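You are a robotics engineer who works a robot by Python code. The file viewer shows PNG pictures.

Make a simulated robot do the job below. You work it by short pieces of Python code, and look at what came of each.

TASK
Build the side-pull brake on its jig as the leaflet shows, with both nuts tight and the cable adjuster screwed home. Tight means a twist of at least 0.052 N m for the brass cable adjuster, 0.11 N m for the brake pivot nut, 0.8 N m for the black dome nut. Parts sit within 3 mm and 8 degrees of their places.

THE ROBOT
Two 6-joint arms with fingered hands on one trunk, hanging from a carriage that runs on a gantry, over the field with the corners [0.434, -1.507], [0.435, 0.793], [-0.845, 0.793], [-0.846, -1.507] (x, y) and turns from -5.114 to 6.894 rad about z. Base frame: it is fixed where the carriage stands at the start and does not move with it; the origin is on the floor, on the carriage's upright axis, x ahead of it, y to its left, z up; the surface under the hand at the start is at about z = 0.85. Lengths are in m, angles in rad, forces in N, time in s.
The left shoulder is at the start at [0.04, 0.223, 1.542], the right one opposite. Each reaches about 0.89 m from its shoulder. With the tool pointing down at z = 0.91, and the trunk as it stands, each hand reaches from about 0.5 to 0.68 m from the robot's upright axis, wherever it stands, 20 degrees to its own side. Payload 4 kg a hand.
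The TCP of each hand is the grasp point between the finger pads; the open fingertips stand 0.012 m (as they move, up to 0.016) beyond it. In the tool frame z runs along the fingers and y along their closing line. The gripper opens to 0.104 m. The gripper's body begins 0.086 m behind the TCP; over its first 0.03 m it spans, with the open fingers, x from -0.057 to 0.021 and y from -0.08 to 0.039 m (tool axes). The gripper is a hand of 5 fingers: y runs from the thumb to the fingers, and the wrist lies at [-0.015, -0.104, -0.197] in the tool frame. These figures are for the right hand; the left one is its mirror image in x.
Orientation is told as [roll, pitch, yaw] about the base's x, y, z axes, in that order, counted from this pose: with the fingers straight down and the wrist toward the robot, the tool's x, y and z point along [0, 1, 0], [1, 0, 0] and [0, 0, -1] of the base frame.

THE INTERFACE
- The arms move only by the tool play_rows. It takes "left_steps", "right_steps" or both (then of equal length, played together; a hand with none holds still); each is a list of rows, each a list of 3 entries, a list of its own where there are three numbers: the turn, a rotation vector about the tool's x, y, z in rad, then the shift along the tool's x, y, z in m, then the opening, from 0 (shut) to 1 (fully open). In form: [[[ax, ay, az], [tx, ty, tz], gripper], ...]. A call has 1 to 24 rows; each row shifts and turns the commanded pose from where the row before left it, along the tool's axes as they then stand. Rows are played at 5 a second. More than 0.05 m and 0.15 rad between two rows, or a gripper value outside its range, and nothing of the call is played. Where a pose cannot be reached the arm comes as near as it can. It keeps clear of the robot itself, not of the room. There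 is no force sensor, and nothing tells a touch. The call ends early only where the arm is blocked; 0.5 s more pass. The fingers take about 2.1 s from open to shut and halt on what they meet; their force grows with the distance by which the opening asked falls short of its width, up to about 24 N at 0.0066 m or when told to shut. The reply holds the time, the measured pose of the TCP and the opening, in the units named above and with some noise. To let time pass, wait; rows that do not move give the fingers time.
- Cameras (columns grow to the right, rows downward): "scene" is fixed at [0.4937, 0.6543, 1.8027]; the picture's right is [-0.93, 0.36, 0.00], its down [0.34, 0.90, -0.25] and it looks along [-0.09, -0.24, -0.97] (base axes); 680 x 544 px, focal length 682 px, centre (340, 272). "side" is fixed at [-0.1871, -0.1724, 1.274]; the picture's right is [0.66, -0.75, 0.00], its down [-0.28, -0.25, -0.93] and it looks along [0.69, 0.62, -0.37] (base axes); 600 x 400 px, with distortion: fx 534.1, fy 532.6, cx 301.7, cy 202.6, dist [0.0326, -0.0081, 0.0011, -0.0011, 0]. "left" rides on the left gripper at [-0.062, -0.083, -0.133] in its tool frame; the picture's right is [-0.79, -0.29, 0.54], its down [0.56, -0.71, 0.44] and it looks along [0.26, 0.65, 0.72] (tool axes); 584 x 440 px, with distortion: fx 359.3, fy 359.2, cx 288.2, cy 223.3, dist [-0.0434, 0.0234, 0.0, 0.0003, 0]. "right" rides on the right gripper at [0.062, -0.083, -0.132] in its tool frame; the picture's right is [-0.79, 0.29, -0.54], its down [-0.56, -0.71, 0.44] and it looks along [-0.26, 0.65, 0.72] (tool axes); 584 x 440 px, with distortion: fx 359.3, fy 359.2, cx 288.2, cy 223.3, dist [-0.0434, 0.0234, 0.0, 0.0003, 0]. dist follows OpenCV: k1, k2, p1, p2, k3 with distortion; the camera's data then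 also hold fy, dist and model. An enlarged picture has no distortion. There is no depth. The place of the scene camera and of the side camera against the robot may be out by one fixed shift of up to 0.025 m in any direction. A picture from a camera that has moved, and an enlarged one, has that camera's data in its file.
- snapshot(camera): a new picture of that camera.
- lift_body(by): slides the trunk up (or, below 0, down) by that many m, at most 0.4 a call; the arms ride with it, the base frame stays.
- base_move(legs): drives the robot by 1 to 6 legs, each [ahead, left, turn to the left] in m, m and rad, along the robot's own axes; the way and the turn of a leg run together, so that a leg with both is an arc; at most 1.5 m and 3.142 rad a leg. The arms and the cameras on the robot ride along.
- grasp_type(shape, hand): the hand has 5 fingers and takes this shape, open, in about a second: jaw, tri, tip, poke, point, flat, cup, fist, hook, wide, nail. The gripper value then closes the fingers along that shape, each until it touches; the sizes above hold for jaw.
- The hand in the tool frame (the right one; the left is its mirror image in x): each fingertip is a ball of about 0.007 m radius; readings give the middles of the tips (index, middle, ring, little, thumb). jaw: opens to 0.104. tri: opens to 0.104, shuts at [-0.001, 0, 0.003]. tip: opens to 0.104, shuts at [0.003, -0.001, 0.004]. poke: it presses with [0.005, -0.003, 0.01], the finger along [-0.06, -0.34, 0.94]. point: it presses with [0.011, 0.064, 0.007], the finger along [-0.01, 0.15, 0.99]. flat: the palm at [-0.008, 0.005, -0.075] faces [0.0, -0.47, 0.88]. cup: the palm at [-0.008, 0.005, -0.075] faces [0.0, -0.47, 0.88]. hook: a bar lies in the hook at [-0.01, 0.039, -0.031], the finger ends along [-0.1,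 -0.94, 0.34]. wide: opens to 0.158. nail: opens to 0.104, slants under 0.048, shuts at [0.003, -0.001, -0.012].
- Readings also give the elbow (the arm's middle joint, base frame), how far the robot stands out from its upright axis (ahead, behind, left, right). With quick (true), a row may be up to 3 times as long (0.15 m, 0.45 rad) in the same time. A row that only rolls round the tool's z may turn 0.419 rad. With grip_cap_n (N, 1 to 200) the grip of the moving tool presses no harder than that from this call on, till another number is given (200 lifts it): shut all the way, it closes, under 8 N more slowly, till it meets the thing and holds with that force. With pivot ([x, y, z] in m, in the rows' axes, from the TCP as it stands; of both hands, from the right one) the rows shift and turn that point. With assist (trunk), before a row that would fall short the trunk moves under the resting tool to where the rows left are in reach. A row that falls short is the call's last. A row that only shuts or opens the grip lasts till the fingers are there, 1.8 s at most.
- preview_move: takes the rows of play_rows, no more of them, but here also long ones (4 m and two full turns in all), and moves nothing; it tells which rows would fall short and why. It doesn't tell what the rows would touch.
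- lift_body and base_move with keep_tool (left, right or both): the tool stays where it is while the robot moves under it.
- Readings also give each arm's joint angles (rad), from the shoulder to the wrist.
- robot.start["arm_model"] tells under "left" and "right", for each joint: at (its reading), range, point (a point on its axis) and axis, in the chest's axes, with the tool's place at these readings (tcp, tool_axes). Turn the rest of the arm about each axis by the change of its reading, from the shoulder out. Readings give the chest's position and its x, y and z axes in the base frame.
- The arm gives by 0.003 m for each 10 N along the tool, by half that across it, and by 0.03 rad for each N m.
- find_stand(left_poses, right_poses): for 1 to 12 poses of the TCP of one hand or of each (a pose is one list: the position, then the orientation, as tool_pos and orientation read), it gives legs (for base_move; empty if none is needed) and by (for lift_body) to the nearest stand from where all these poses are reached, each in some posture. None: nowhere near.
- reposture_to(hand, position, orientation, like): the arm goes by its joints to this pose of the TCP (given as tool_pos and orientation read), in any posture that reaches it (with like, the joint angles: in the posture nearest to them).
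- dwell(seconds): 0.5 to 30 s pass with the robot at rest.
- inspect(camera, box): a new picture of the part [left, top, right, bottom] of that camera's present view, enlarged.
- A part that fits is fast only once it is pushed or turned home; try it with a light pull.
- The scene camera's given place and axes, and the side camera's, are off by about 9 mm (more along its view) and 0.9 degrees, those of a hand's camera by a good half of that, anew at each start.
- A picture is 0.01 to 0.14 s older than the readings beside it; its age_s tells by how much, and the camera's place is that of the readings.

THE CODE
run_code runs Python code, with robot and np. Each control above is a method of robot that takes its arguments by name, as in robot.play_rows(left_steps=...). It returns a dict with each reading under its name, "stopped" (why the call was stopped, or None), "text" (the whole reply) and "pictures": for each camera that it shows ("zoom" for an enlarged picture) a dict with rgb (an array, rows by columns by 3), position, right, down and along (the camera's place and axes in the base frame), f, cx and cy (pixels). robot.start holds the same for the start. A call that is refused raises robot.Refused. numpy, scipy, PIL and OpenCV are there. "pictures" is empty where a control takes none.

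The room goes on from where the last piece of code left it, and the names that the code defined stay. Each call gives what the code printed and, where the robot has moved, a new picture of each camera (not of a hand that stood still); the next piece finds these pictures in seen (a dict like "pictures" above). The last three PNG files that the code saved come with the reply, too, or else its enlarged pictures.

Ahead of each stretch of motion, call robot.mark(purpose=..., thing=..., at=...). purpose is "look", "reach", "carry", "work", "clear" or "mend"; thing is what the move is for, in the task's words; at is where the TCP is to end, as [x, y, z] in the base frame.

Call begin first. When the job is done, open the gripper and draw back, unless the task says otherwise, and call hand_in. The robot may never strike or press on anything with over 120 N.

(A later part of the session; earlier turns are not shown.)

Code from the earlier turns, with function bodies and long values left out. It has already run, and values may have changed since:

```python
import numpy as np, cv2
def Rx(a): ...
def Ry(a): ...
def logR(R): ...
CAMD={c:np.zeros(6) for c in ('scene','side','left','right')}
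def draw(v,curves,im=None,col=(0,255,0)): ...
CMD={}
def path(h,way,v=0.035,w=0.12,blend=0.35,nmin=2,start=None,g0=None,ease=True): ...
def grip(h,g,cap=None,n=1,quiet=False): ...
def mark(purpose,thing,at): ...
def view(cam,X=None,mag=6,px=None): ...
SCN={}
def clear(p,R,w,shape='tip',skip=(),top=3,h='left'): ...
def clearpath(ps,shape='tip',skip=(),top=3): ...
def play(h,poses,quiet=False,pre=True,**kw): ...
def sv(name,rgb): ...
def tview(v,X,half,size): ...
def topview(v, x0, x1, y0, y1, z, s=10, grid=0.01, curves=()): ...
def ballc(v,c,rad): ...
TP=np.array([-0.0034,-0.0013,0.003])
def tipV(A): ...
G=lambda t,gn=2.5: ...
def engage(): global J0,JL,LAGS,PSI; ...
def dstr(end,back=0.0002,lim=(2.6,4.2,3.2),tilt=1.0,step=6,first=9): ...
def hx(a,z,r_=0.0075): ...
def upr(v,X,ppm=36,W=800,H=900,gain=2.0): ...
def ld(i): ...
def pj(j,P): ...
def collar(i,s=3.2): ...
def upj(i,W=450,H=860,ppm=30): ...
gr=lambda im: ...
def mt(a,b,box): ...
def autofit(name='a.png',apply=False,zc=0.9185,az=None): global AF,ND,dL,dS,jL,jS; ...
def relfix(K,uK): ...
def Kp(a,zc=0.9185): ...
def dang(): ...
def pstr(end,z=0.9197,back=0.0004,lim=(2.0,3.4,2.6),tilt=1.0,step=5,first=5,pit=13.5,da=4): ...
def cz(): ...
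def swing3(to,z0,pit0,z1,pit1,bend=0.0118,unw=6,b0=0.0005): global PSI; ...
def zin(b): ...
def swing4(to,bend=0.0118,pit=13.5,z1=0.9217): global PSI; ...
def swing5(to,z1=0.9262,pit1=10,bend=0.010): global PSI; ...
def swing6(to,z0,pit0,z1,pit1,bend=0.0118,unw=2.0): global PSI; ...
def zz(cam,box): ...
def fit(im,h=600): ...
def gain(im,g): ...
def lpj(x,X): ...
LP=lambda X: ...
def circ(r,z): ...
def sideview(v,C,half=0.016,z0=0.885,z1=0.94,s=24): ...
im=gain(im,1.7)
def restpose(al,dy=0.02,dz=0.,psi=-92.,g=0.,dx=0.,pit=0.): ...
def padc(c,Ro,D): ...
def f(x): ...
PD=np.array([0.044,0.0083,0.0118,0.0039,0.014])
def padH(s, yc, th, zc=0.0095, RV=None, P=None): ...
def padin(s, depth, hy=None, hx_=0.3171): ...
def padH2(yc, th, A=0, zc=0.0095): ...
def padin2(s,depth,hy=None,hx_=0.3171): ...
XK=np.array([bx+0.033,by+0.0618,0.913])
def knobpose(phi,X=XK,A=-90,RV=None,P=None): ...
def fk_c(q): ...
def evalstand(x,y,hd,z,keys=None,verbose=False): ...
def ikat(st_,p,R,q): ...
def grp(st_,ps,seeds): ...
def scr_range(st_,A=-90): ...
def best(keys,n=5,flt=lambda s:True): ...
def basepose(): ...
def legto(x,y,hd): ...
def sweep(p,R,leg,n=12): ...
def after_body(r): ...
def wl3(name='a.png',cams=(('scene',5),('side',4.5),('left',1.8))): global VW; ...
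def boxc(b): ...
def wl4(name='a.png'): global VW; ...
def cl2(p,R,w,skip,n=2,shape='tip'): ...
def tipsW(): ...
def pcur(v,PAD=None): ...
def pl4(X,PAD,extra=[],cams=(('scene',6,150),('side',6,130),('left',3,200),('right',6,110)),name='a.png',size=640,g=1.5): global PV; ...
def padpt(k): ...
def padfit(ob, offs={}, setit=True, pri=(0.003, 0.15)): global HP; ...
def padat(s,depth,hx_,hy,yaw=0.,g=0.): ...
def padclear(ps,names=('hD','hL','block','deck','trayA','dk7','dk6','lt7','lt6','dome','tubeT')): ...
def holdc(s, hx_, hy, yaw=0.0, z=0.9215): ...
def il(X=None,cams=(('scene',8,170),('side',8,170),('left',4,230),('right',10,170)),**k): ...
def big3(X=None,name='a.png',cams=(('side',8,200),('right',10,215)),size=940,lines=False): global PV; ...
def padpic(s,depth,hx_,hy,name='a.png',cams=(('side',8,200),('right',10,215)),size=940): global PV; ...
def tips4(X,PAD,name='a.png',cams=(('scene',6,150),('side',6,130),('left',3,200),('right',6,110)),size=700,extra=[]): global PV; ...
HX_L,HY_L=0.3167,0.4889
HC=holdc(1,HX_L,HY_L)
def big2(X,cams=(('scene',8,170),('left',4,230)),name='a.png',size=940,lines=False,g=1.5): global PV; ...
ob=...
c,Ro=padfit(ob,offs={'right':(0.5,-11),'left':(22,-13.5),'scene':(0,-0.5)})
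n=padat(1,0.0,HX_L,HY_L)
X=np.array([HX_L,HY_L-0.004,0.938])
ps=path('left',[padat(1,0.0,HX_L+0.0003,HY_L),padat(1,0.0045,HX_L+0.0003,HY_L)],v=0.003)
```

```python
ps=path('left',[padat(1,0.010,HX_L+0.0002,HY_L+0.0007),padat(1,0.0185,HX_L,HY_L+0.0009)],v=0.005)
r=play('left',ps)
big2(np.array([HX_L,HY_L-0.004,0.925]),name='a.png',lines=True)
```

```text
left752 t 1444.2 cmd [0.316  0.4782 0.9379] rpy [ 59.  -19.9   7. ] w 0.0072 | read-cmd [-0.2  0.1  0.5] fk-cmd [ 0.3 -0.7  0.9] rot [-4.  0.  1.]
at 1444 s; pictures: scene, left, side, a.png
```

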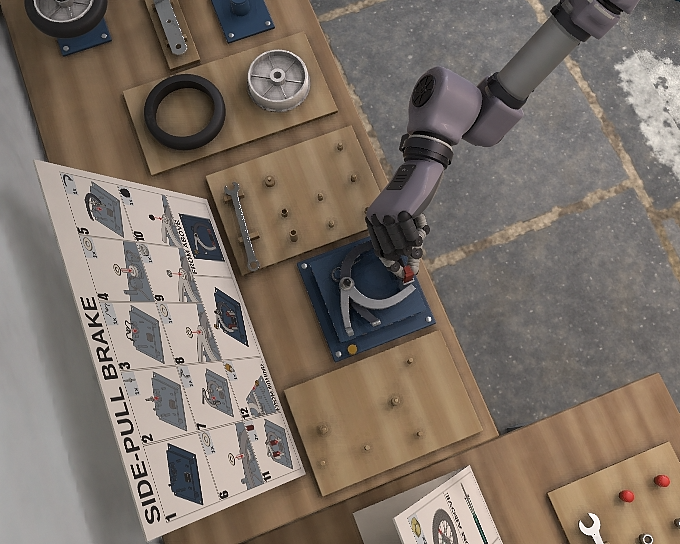

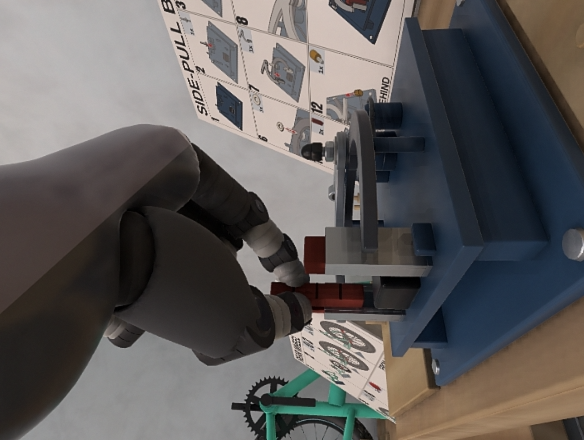

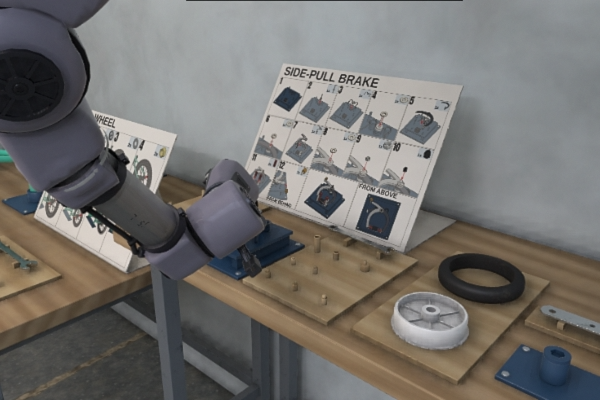

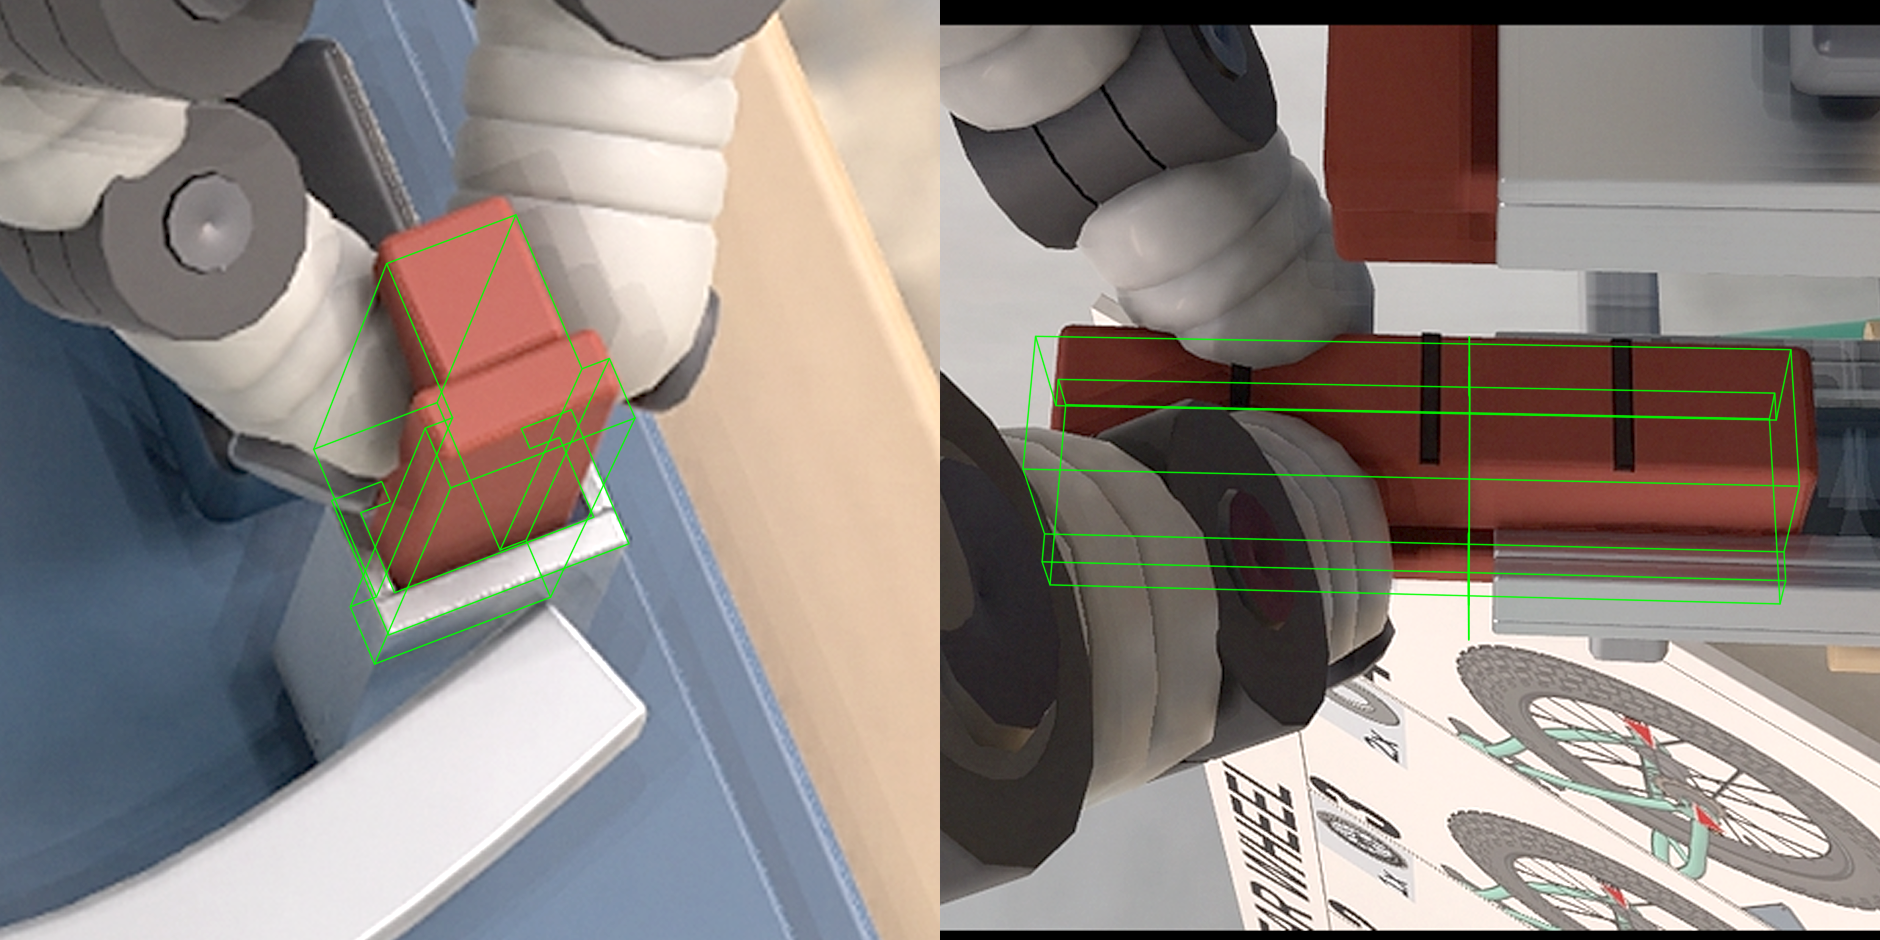

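```python
ps=path('left',[padat(1,0.0225,HX_L,HY_L+0.0012)],v=0.005)
r=play('left',ps)
mark('clear','brake pad',CMD['left'][0])
r=grip('left',0.15,cap=200)
tw=tipsW()
PV={}; X=np.array([HX_L,HY_L-0.004,0.925]); ims=[]
for cm,m,h_ in (('scene',8,200),('left',4,230)):
    t=tview(view(cm,X,m),X,h_,940); PV[cm]=t; ims.append(draw(G(t,1.5),padc(np.array([HX_L,HY_L,0.9215-0.0357+0.022]),Rx(np.pi/2),PD)+HC+[ballc(t,tw[0],0.007),ballc(t,tw[4],0.007)]))
sv('a.png',np.hstack(ims)); print(tw)
```

```text
left753 t 1445.2 cmd [0.316  0.4785 0.9339] rpy [ 58.9 -20.2   7. ] w 0.0072 | read-cmd [-0.5  0.1  0. ] fk-cmd [-0.8  0.3  0.9] rot [-4. -4.  1.] 
left754 t 1446.7 cmd [0.316  0.4785 0.9339] rpy [ 59. -20.   7.] w 0.0125 | read-cmd [-0.7  0.2  0. ] fk-cmd [-0.9  0.3  0.9] rot [-4. -1.  1.] 
[[0.331  0.4802 0.9308]
 [0.3056 0.4388 0.9651]
 [0.2952 0.439  0.98  ]
 [0.2888 0.4404 0.9959]
 [0.3018 0.4798 0.9273]]
at 1447 s; pictures: scene, left, side, a.png
```

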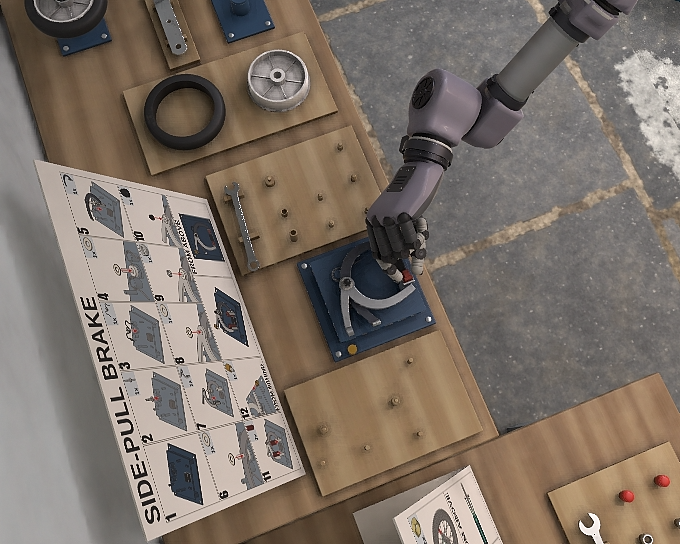

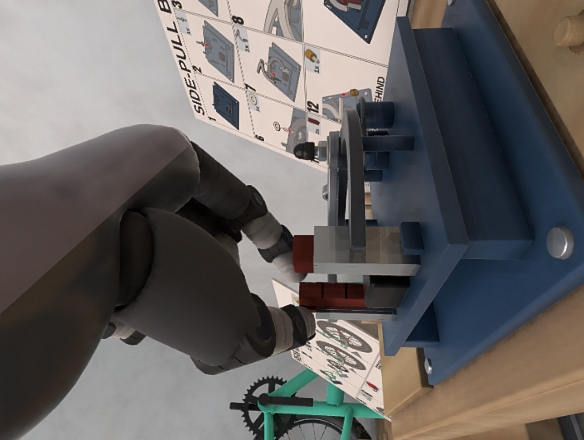

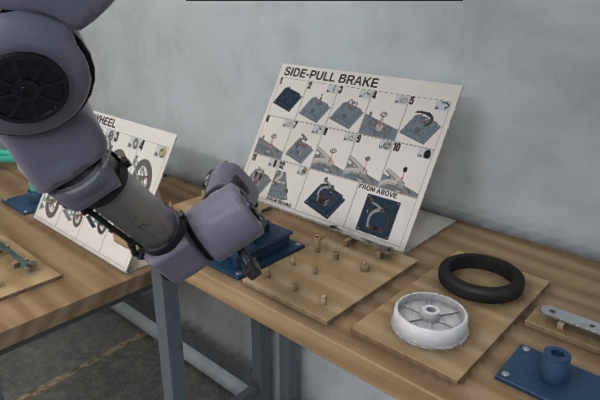

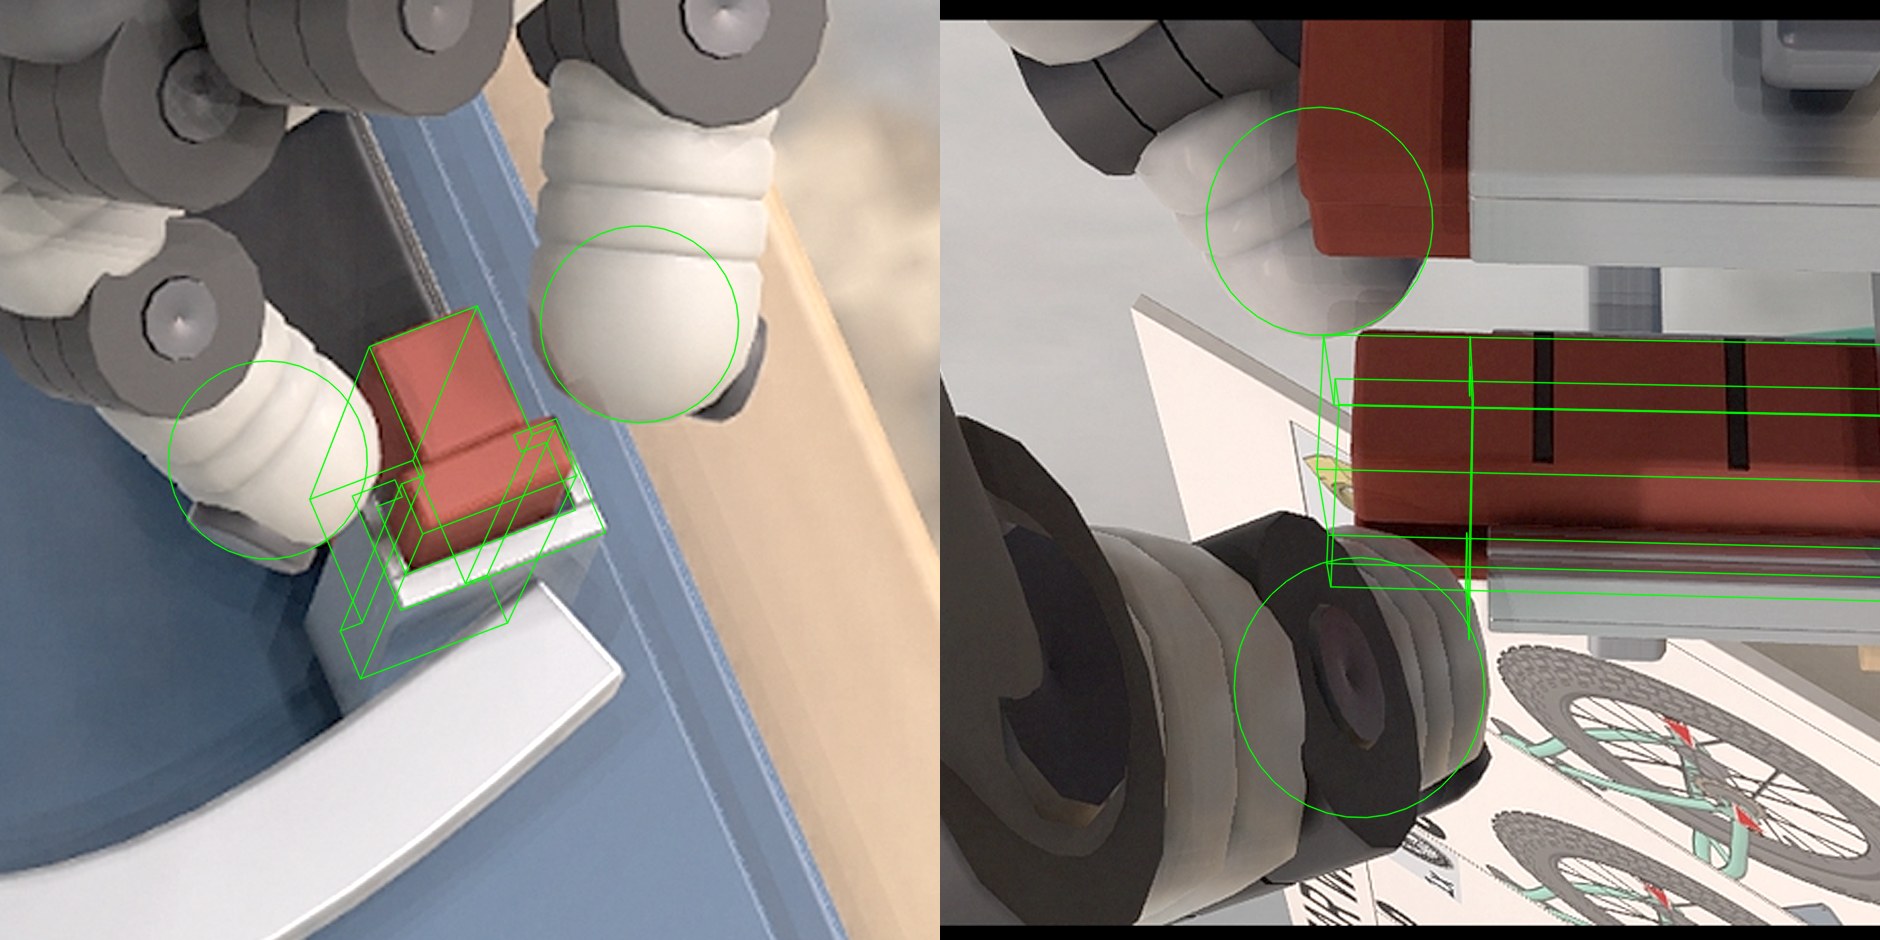

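```python
SCN['padB']=('box',[0.3108,0.475,0.886],[0.3226,0.4892,0.9297])
p0,Rc=CMD['left']
tgt=np.array([0.3168,0.484,0.9345]); d=tgt-tw[4]; print(d)
way=[(p0+[0.001,0,0.011],Rc,0.15),(p0+d+[-0.004,0,0.007],Rc,0.15),(p0+d+[0,0,0.004],Rc,0.15),(p0+d,Rc,0.15)]
ps=path('left',way,v=0.008); print(len(ps)); cp=clearpath(ps,'tip',skip=('padB',),top=4); print(cp); print([clear(p,R,0.0125,'tip',skip=[k for k in SCN if k!='padB'],top=1) for p,R,g in ps])
```

```text
[0.015  0.0042 0.0072]
6
[(2.8, 'thumb', 'hL', 0), (7.0, 'thumb', 'padF', 5), (7.6, 'index', 'hL', 0), (13.3, 'thumb', 'lt7', 5)]
[[(-0.8, 'thumb', 'padB')], [(0.8, 'thumb', 'padB')], [(2.1, 'thumb', 'padB')], [(3.0, 'thumb', 'padB')], [(-0.8, 'thumb', 'padB')], [(-3.4, 'thumb', 'padB')]]
at 1447 s; pictures: none, as the robot has not moved
```

```python
way=[(p0+[-0.001,0,0.012],Rc,0.15),(p0+d+[-0.005,0,0.008],Rc,0.15),(p0+d+[0,0,0.004],Rc,0.15),(p0+d,Rc,0.15)]
ps=path('left',way,v=0.008)
mark('work','brake pad',ps[-1][0])
r=play('left',ps)
tw=tipsW()
PV={}; X=np.array([HX_L,HY_L-0.004,0.925]); ims=[]
for cm,m,h_ in (('scene',8,200),('left',4,230)):
    t=tview(view(cm,X,m),X,h_,940); PV[cm]=t; ims.append(draw(G(t,1.5),HC))
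sv('a.png',np.hstack(ims))
```

```text
left755 t 1448.6 cmd [0.331  0.4827 0.9411] rpy [ 59.  -20.1   6.9] w 0.0141 | read-cmd [0.2 0.4 1.5] fk-cmd [-0.2  0.2  0.9] rot [-2. -2.  0.]
at 1449 s; pictures: scene, left, side, a.png
```

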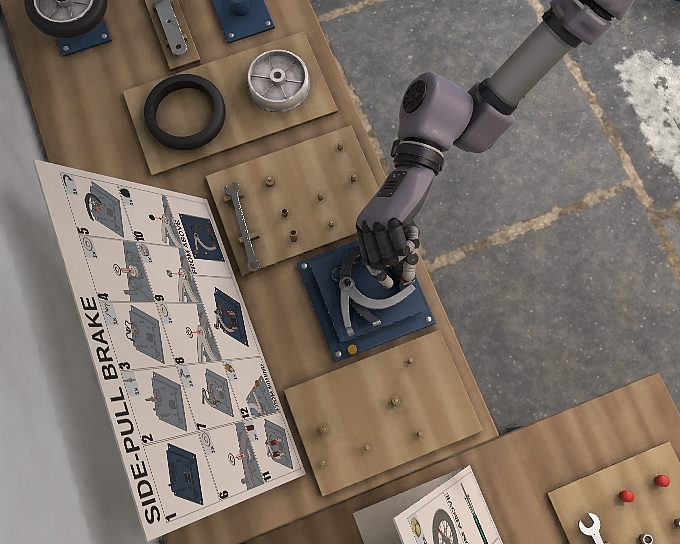

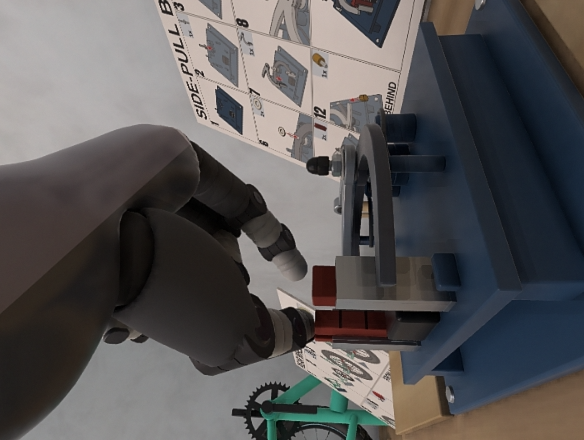

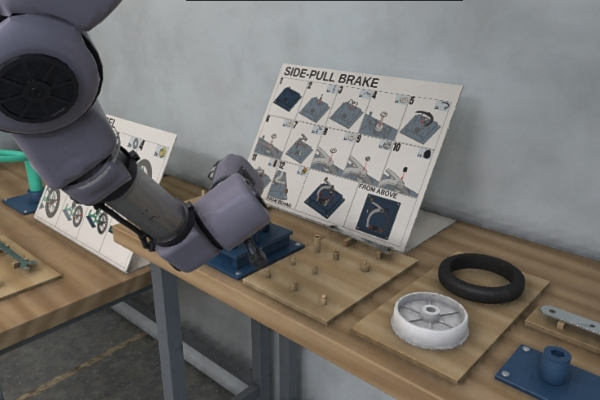

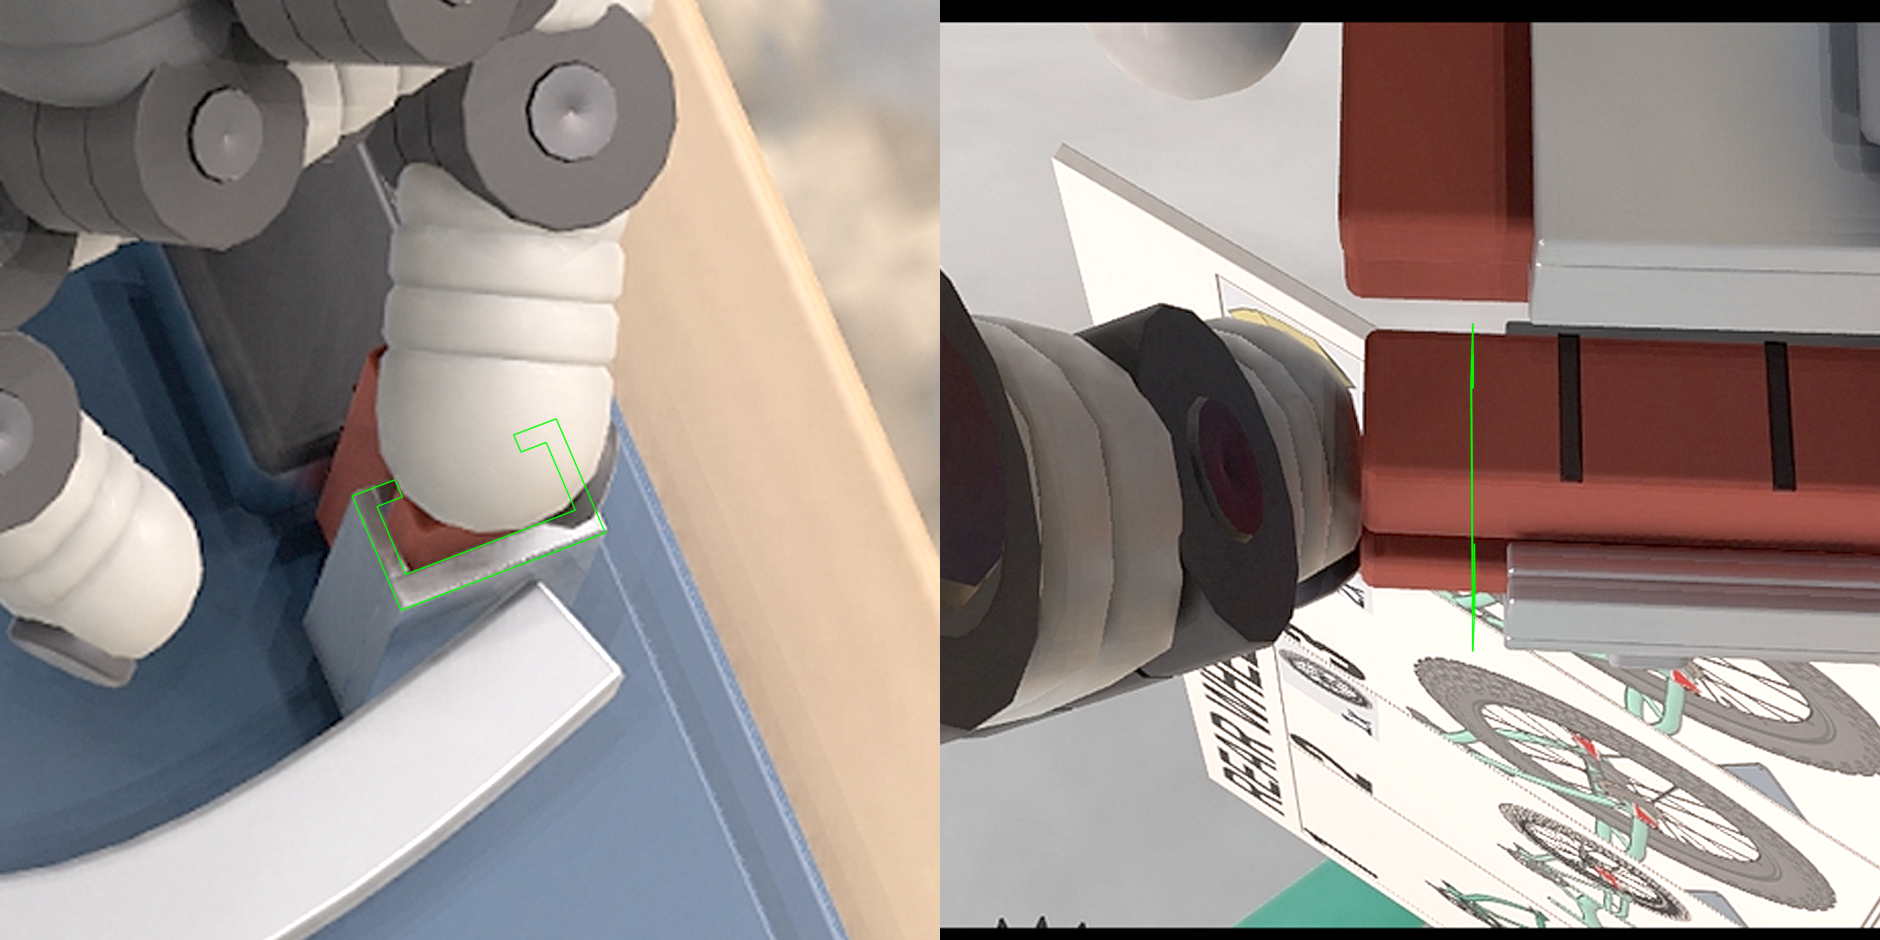

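```python
print(SCN['adj'],SCN['eye'],SCN['lev'],SCN['dkt'],SCN['dkt2'],SCN['post1'],SCN['post2'],SCN['post3'],SCN['post4'],SCN['rivA'],SCN['rivF'], XK)
XA=np.array([0.417,0.543,0.872])
v=view('scene',np.array([0.41,0.53,0.89]),8); t=tview(v,np.array([0.41,0.53,0.89]),300,940)
sv('a.png',G(t,1.3))
im=topview(v,0.375,0.455,0.495,0.56,0.913,14); sv('b.png',im)
print([k for k in CAMD])
```

```text
('cyl', np.float64(0.4171585736510555), np.float64(0.5422165055533356), 0.0068, np.float64(0.8798434838051321)) ('cap', array([0.4137, 0.5242, 0.913 ]), array([0.4177, 0.5242, 0.913 ]), 0.006) ('cap', array([0.3947, 0.4724, 0.9115]), array([0.4147, 0.5184, 0.9115]), 0.005) ('cap', array([0.3947, 0.4624, 0.9035]), array([0.3907, 0.4934, 0.9035]), 0.006) ('cap', array([0.3907, 0.4934, 0.9035]), array([0.3757, 0.5244, 0.9035]), 0.006) ('cyl', np.float64(0.3549424438440621), np.float64(0.420005868699711), 0.0027, np.float64(0.9039524753687882)) ('cyl', np.float64(0.349807256512163), np.float64(0.5055664731317787), 0.0027, np.float64(0.9107358447075705)) ('cyl', np.float64(0.38069132024953367), np.float64(0.5144997341885978), 0.0027, np.float64(0.9039770732267255)) ('cyl', np.float64(0.41157659506325406), np.float64(0.5024186435173192), 0.0027, np.float64(0.9104622978620143)) ('cyl', 0.436, 0.402, 0.0042, 0.8588) ('cyl', 0.297, 0.401, 0.0036, 0.8582) [0.4277 0.5242 0.913 ]
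Traceback (most recent call last):
  File "code772", line 4, in <module>
    sv('a.png',G(t,1.3))
    ~~^^^^^^^^^^^^^^^^^^
  File "code73", line 3, in sv
    im=np.asarray(rgb).astype(np.uint8); m=max(im.shape[:2])
TypeError: int() argument must be a string, a bytes-like object or a real number, not 'dict'
at 1449 s; pictures: 4212_zoom.png
```

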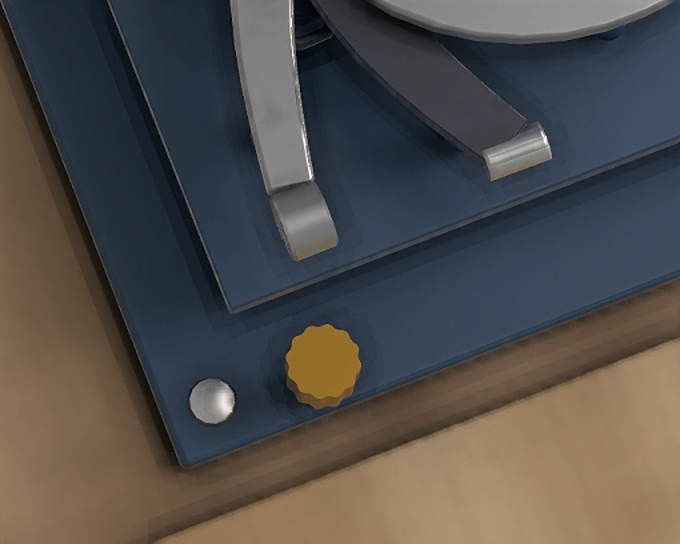

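```python
v=view('scene',np.array([0.41,0.53,0.89]),8)
im=topview(v,0.385,0.445,0.500,0.55,0.913,18); im2=topview(v,0.395,0.44,0.52,0.565,0.8795,18)
print(im.shape,im2.shape)
h=max(im.shape[0],im2.shape[0]); pad=lambda a:np.vstack([a,np.zeros((h-a.shape[0],a.shape[1],3),np.uint8)])
sv('b.png',np.hstack([pad(im),pad(im2)]))
try:
    X=np.array([0.415,0.53,0.895]); ims=[]
    for cm,m,h_ in (('side',8,250),('right',8,250)):
        t=tview(view(cm,X,m),X,h_,900); ims.append(draw(G(t,1.5),[]))
    sv('a.png',np.hstack(ims))
except Exception as e: print(e)
```

```text
(1080, 900, 3) (809, 809, 3)
at 1449 s; pictures: b.png, a.png
```

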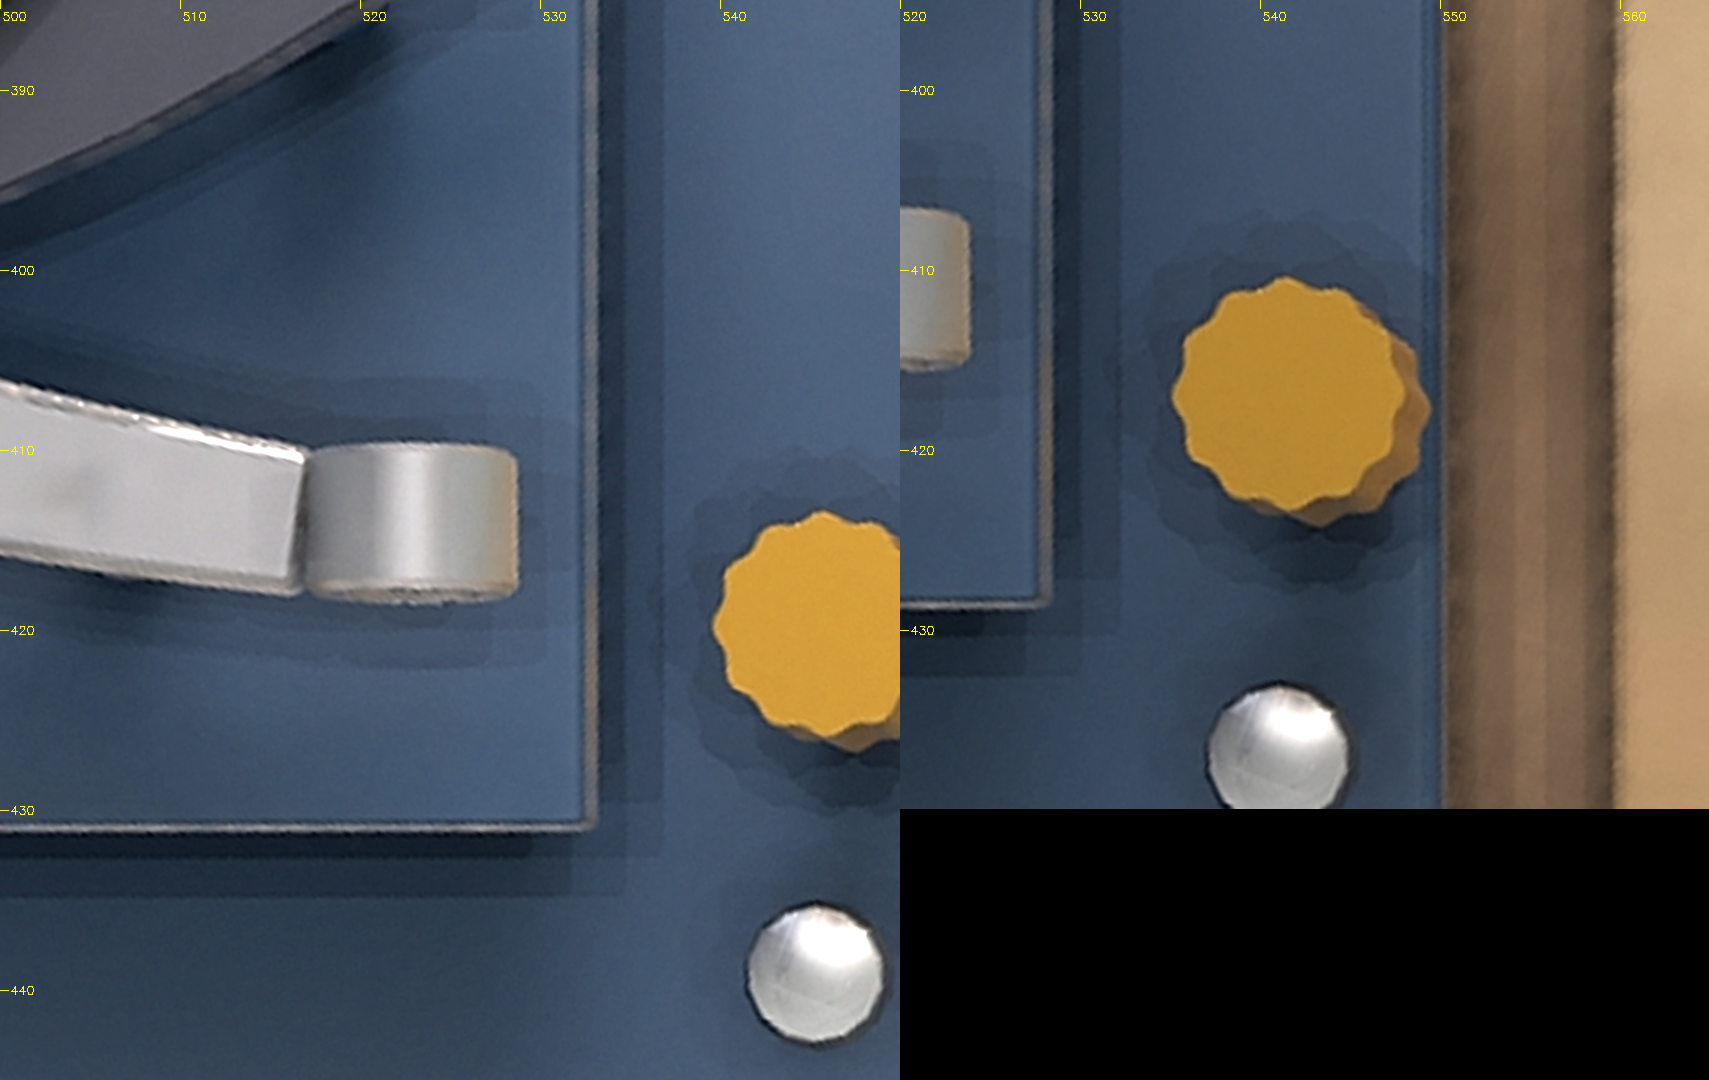

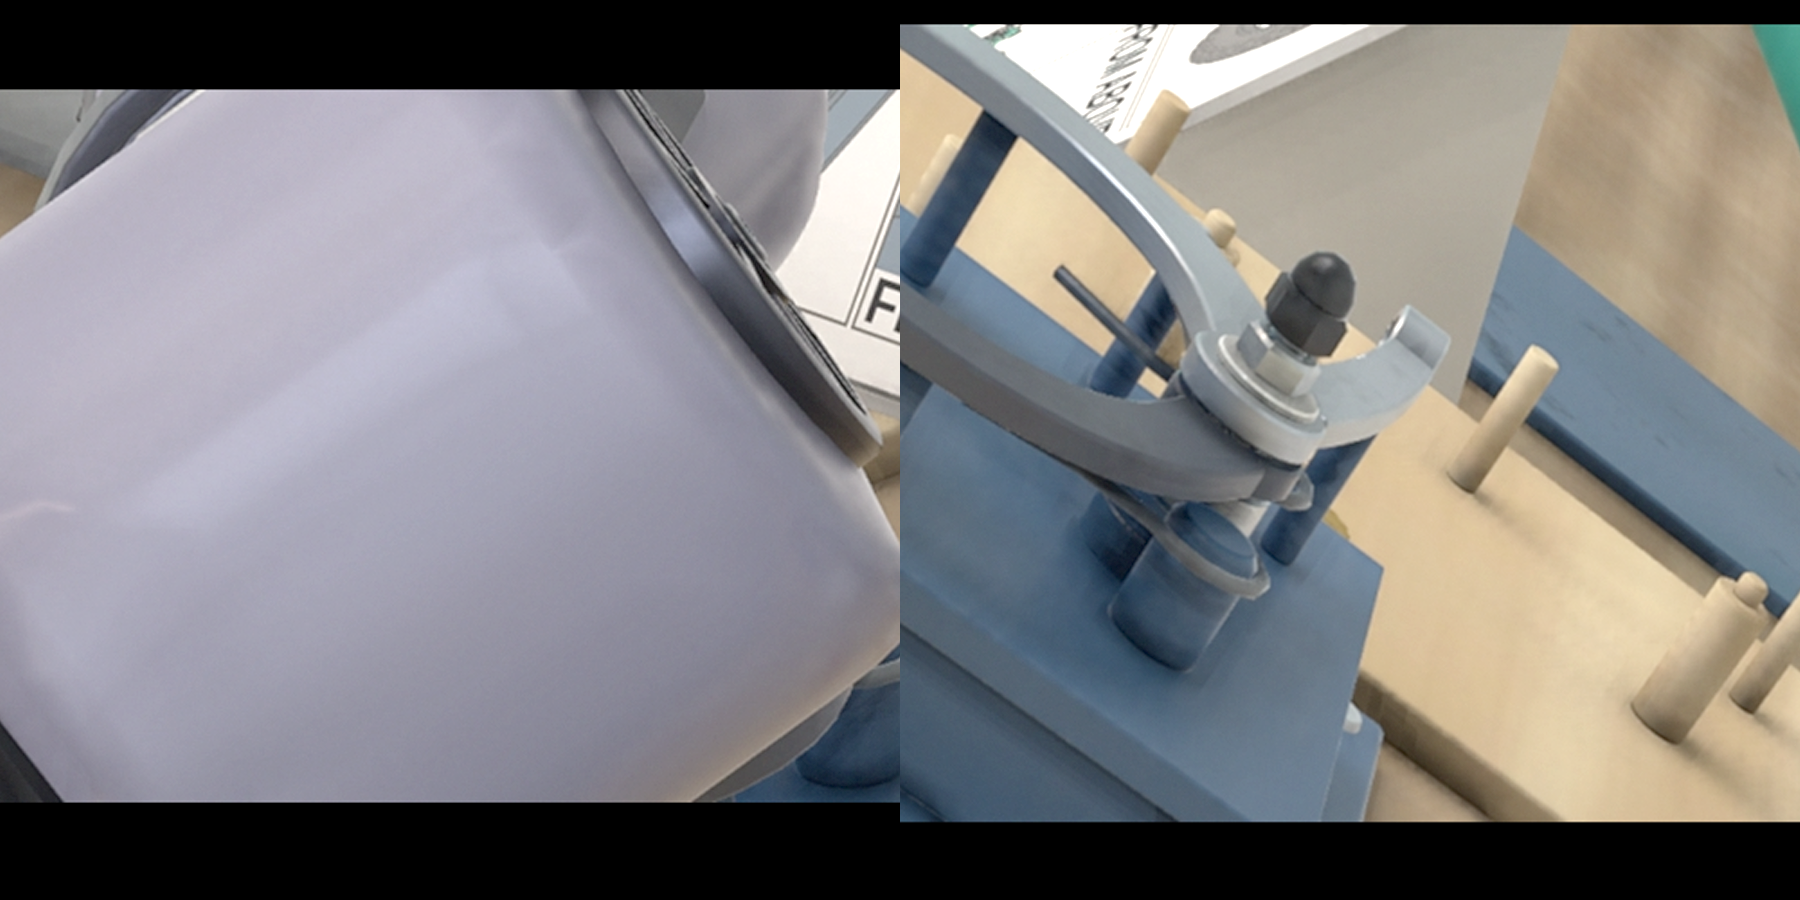

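```python
XE=np.array([0.4182,0.5228,0.9127])   # eye's rear face centre
SCN['eye']=('cap',np.array([0.4135,0.5228,0.9127]),np.array([0.4142,0.5228,0.9127]),0.0062)
XA=np.array([0.417,0.5415,0.8735]); XK=np.array([0.428,0.5228,0.9127])
def apick(lean,A=0): 
    R=Rx(np.radians(-lean))@tipV(A); return XA-R@TP,R
for ln in (0,4,8,12):
    p,R=apick(ln); print(ln,clear(p,R,0.019,'tip',skip=('adj',),top=4), clear(p+[0,0,0.02],R,0.019,'tip',skip=('adj',),top=2))
for ph in (-65,-50,-30,0,30,55,65):
    p,R=knobpose(ph,X=XK); print(ph,clear(p,R,0.019,'tip',skip=('adj',),top=3),clear(p,R,0.01,'tip',skip=('adj',),top=1),(p+R@[-0.062,-0.083,-0.133]).round(3))
XT=np.array([0.44,0.59,0.8585])
def apiv(lean,X): 
    R=Ry(np.radians(-lean))@tipV(-90); return X-R@TP,R
pv=[apiv(0,XT+[0,0,0.017]),apiv(22,XT+[0.016,0,0.008])]
print(pv[1][1][:,2],[clear(p,R,0.01,'tip',skip=('adj',),top=3) for p,R in pv])
seeds=[[-0.1,0.6,1.6,0.6,-1.3,-1.3],[0.2,0.3,1.4,0.,-1.3,-2.0],[-0.4,0.8,1.6,1.3,-1.0,-1.2],[0,0.4,1.4,0.3,-1.0,0.]]
for st_ in [(0.07,0.2,-0.3,1.443),(-0.05,0.3,-0.6,1.443),(0.07,0.2,-0.3,1.4995),(0.05,0.2,0,1.4995),(0.05,0.3,0,1.4995),(0.05,0.3,-0.3,1.4995),(0.0,0.3,-0.3,1.4995),(0.05,0.25,-0.3,1.4995),(0.05,0.3,-0.6,1.4995)]:
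    a=grp(st_,[apick(5)],seeds); b=grp(st_,pv,seeds)
    print(st_,a[0],None if a[1] is None else a[1][0].round(2),b[0],None if b[1] is None else b[1][-1].round(2),scr_range(st_))
```

```text
0 [(1.5, 'thumb', 'deck'), (3.5, 'thumb', 'dkt2'), (6.2, 'thumb', 'railL'), (8.5, 'index', 'base')] [(6.1, 'thumb', 'deck'), (7.9, 'thumb', 'dkt2')]
4 [(2.3, 'thumb', 'deck'), (5.1, 'thumb', 'dkt2'), (6.6, 'thumb', 'railL'), (8.4, 'index', 'base')] [(6.2, 'thumb', 'deck'), (8.7, 'thumb', 'dkt2')]
8 [(2.8, 'thumb', 'deck'), (6.6, 'thumb', 'dkt2'), (6.8, 'thumb', 'railL'), (8.3, 'index', 'base')] [(6.2, 'thumb', 'deck'), (9.6, 'thumb', 'dkt2')]
12 [(3.3, 'thumb', 'deck'), (6.9, 'thumb', 'railL'), (8.1, 'thumb', 'dkt2'), (8.2, 'index', 'base')] [(6.3, 'thumb', 'deck'), (9.9, 'index', 'deck')]
-65 [(1.1, 'index', 'deck'), (5.9, 'thumb', 'eye'), (8.1, 'index', 'post4')] [(2.2, 'index', 'deck')] [0.348 0.425 1.026]
-50 [(5.9, 'thumb', 'eye'), (6.7, 'index', 'deck'), (8.5, 'index', 'lev')] [(3.6, 'thumb', 'eye')] [0.348 0.458 1.047]
-30 [(5.9, 'thumb', 'eye'), (7.5, 'index', 'lev'), (8.4, 'index', 'post4')] [(3.6, 'thumb', 'eye')] [0.348 0.508 1.061]
0 [(5.9, 'thumb', 'eye'), (6.7, 'index', 'lev'), (8.1, 'index', 'post4')] [(3.6, 'thumb', 'eye')] [0.348 0.584 1.049]
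30 [(5.9, 'thumb', 'eye'), (8.1, 'index', 'lev'), (9.7, 'thumb', 'lev')] [(3.6, 'thumb', 'eye')] [0.348 0.644 1.   ]
55 [(-45.7, 'wrist', 'leaflet2'), (5.9, 'thumb', 'eye'), (7.0, 'thumb', 'deck')] [(-45.7, 'wrist', 'leaflet2')] [0.348 0.669 0.941]
65 [(-49.3, 'wrist', 'leaflet2'), (0.3, 'wrist', 'table'), (1.6, 'wrist', 'trayB')] [(-49.3, 'wrist', 'leaflet2')] [0.348 0.672 0.915]
[ 0.3746  0.     -0.9272] [[(8.0, 'index', 'trayB'), (8.0, 'thumb', 'trayB'), (16.0, 'index', 'table')], [(-1.0, 'thumb', 'trayB'), (-0.8, 'index', 'trayB'), (7.0, 'thumb', 'table')]]
(0.07, 0.2, -0.3, 1.443) 0.35 [-0.8   0.52  1.91 -0.23 -0.66  1.23] 0.2 [-0.75  1.1   1.62  2.41 -0.4  -2.22] (-65, 55)
(-0.05, 0.3, -0.6, 1.443) 0.45 [-0.7   0.52  1.86 -0.25 -0.85  1.47] 0.04 [-0.78  1.14  1.55  2.82 -0.24 -2.39] (-65, 55)
(0.07, 0.2, -0.3, 1.4995) 0.33 [-0.69  0.4   1.69 -0.27 -0.53  1.15] 0.37 [-0.56  0.86  1.43  2.11 -0.57 -2.16] (-65, 40)
(0.05, 0.2, 0, 1.4995) 0.28 [-0.31  0.18  1.63  0.   -0.72  0.42] 0.59 [-0.06  0.54  1.31  1.42 -0.99 -1.92] (-35, 25)
(0.05, 0.3, 0, 1.4995) -0.01 [-0.3  -0.11  1.65 -0.26 -0.73  0.39] 0.4 [-0.13  0.33  1.52  1.12 -0.98 -1.74] (0, 0)
(0.05, 0.3, -0.3, 1.4995) 0.21 [-0.54  0.11  1.73 -0.36 -0.68  0.92] 0.35 [-0.49  0.63  1.65  1.43 -0.55 -1.64] (-35, 55)
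(0.0, 0.3, -0.3, 1.4995) 0.24 [-0.41  0.14  1.66 -0.29 -0.73  0.88] 0.44 [-0.34  0.61  1.54  1.41 -0.64 -1.64] (-35, 40)
(0.05, 0.25, -0.3, 1.4995) 0.36 [-0.58  0.26  1.72 -0.28 -0.63  1.  ] 0.34 [-0.51  0.76  1.55  1.75 -0.54 -1.86] (-50, 40)
(0.05, 0.3, -0.6, 1.4995) 0.34 [-0.81  0.28  1.73 -0.58 -0.63  1.59] -1.0 None (-65, 40)
at 1449 s; pictures: none, as the robot has not moved
```

```python
print(SCN['leaflet2'],SCN['leaflet'])
for ph in (20,25,30,35,40,45,50):
    p,R=knobpose(ph,X=XK); print(ph,[c for c in clear(p,R,0.019,'tip',skip=('adj',),top=30) if c[2].startswith('leaf')][:2],(p+R@[0.015,-0.104,-0.197]).round(3))
s1=robot.snapshot(camera='scene')['pictures']['scene']; s2=robot.snapshot(camera='side')['pictures']['side']
a=robot.inspect(camera='scene',box=[300,400,520,544])['pictures']['zoom']['rgb']; b=robot.inspect(camera='right',box=[300,0,584,220])['pictures']['zoom']['rgb']
sv('a.png',a); sv('b.png',robot.snapshot(camera='right')['pictures']['right']['rgb'])
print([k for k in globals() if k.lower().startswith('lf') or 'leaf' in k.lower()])
```

```text
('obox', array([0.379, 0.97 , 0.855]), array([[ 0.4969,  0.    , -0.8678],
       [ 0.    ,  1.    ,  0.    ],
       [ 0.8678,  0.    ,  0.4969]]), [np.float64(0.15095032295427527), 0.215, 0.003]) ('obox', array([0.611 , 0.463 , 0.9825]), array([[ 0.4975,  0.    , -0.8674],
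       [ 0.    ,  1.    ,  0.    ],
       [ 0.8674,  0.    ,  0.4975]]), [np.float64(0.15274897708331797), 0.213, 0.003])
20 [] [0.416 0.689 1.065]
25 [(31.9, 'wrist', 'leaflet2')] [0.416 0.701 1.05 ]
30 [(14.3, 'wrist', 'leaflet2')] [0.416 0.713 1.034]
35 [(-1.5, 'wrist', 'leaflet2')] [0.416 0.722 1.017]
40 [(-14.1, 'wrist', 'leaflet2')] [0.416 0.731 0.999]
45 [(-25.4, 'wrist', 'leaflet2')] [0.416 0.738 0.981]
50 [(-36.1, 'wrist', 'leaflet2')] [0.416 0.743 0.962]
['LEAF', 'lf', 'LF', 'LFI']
at 1449 s; pictures: a.png, b.png
```

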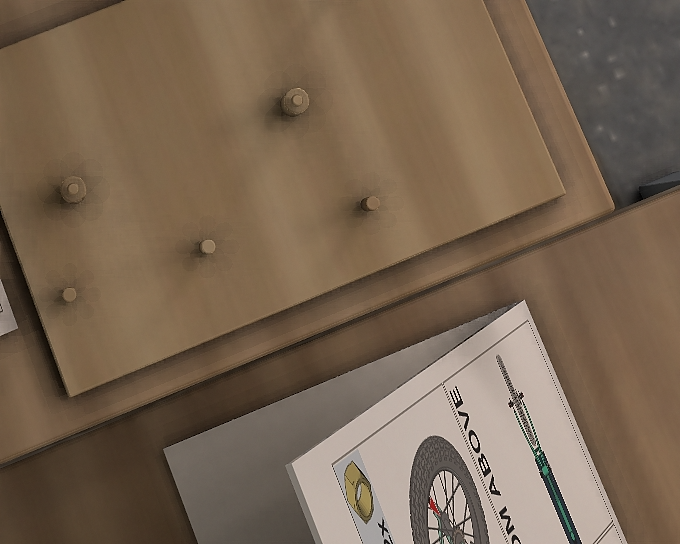

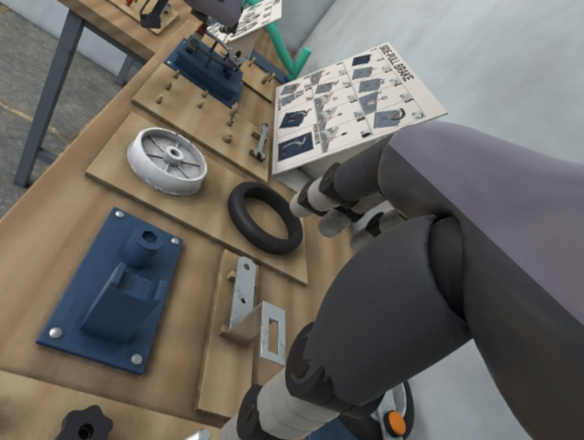

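```python
def kp(phi,lam=0,X=None,A=-90):
    X=XK if X is None else X
    R=Rx(np.radians(-phi))@Ry(np.radians(lam))@tipV(A); return X-R@TP,R
for A in (-90,90):
  for lam in (0,15,25,35):
    row=[]
    for ph in (-105,-90,-75,-60,-45,-30,0,20,30,40,60,75):
        p,R=kp(ph,lam,A=A); c=[c for c in clear(p,R,0.018,'tip',skip=('adj','eye'),top=30)]
        row.append('%d:%s'%(ph,'%.0f%s-%s'%(c[0][0],c[0][1][:2],c[0][2][:5]+c[0][2][-1])))
    print(A,lam,' '.join(row))
```

```text
-90 0 -105:-15pa-deckk -90:-10in-deckk -75:-6in-deckk -60:5in-deckk -45:8in-levv -30:7in-levv 0:6in-levv 20:7in-levv 30:8in-levv 40:-14wr-leafl2 60:-51wr-leafl2 75:-33wr-tablee
-90 15 -105:-3in-deckk -90:-2in-deckk -75:0in-deckk -60:5in-deckk -45:8in-levv -30:7in-levv 0:6in-levv 20:7in-levv 30:6wr-leafl2 40:-27wr-leafl2 60:-15wr-leafl2 75:-37wr-tablee
-90 25 -105:-1in-deckk -90:-0in-deckk -75:2in-deckk -60:5in-deckk -45:8in-levv -30:7in-levv 0:6in-levv 20:6in-levv 30:7in-levv 40:-2wr-leafl2 60:6wr-trayBB 75:-46wr-tablee
-90 35 -105:-0wr-leaflt -90:1in-deckk -75:3in-deckk -60:5in-deckk -45:7in-levv -30:7in-levv 0:6in-levv 20:6in-levv 30:7in-levv 40:8in-levv 60:-6wr-trayBB 75:-52wr-tablee
90 0 -105:-58wr-tubeTT -90:-56wr-tubeSS -75:-53wr-trayAA -60:-8ri-domee -45:-0li-domee -30:5th-levv 0:4th-levv 20:5th-levv 30:6th-levv 40:7th-levv 60:6in-deckk 75:3in-deckk
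90 15 -105:-50wr-ringg -90:-48wr-tablee -75:-55wr-trayAA -60:-14wr-wrench -45:6ca-leaflt -30:5th-levv 0:4th-levv 20:5th-levv 30:6th-levv 40:6th-levv 60:6in-deckk 75:3in-deckk
90 25 -105:-47wr-ringg -90:-48wr-tablee -75:-59wr-trayAA -60:-24ca-leaflt -45:-19ca-leaflt -30:-4ca-leaflt 0:4th-levv 20:5th-levv 30:6th-levv 40:6th-levv 60:6in-deckk 75:3in-deckk
90 35 -105:-38wr-tablee -90:-48wr-tablee -75:-56wr-tablee -60:-51wr-leaflt -45:-26wr-leaflt -30:-28ca-leaflt 0:-6ca-leaflt 20:4ca-leaflt 30:6th-levv 40:6th-levv 60:6in-deckk 75:2ca-leaflt
at 1449 s; pictures: none, as the robot has not moved
```

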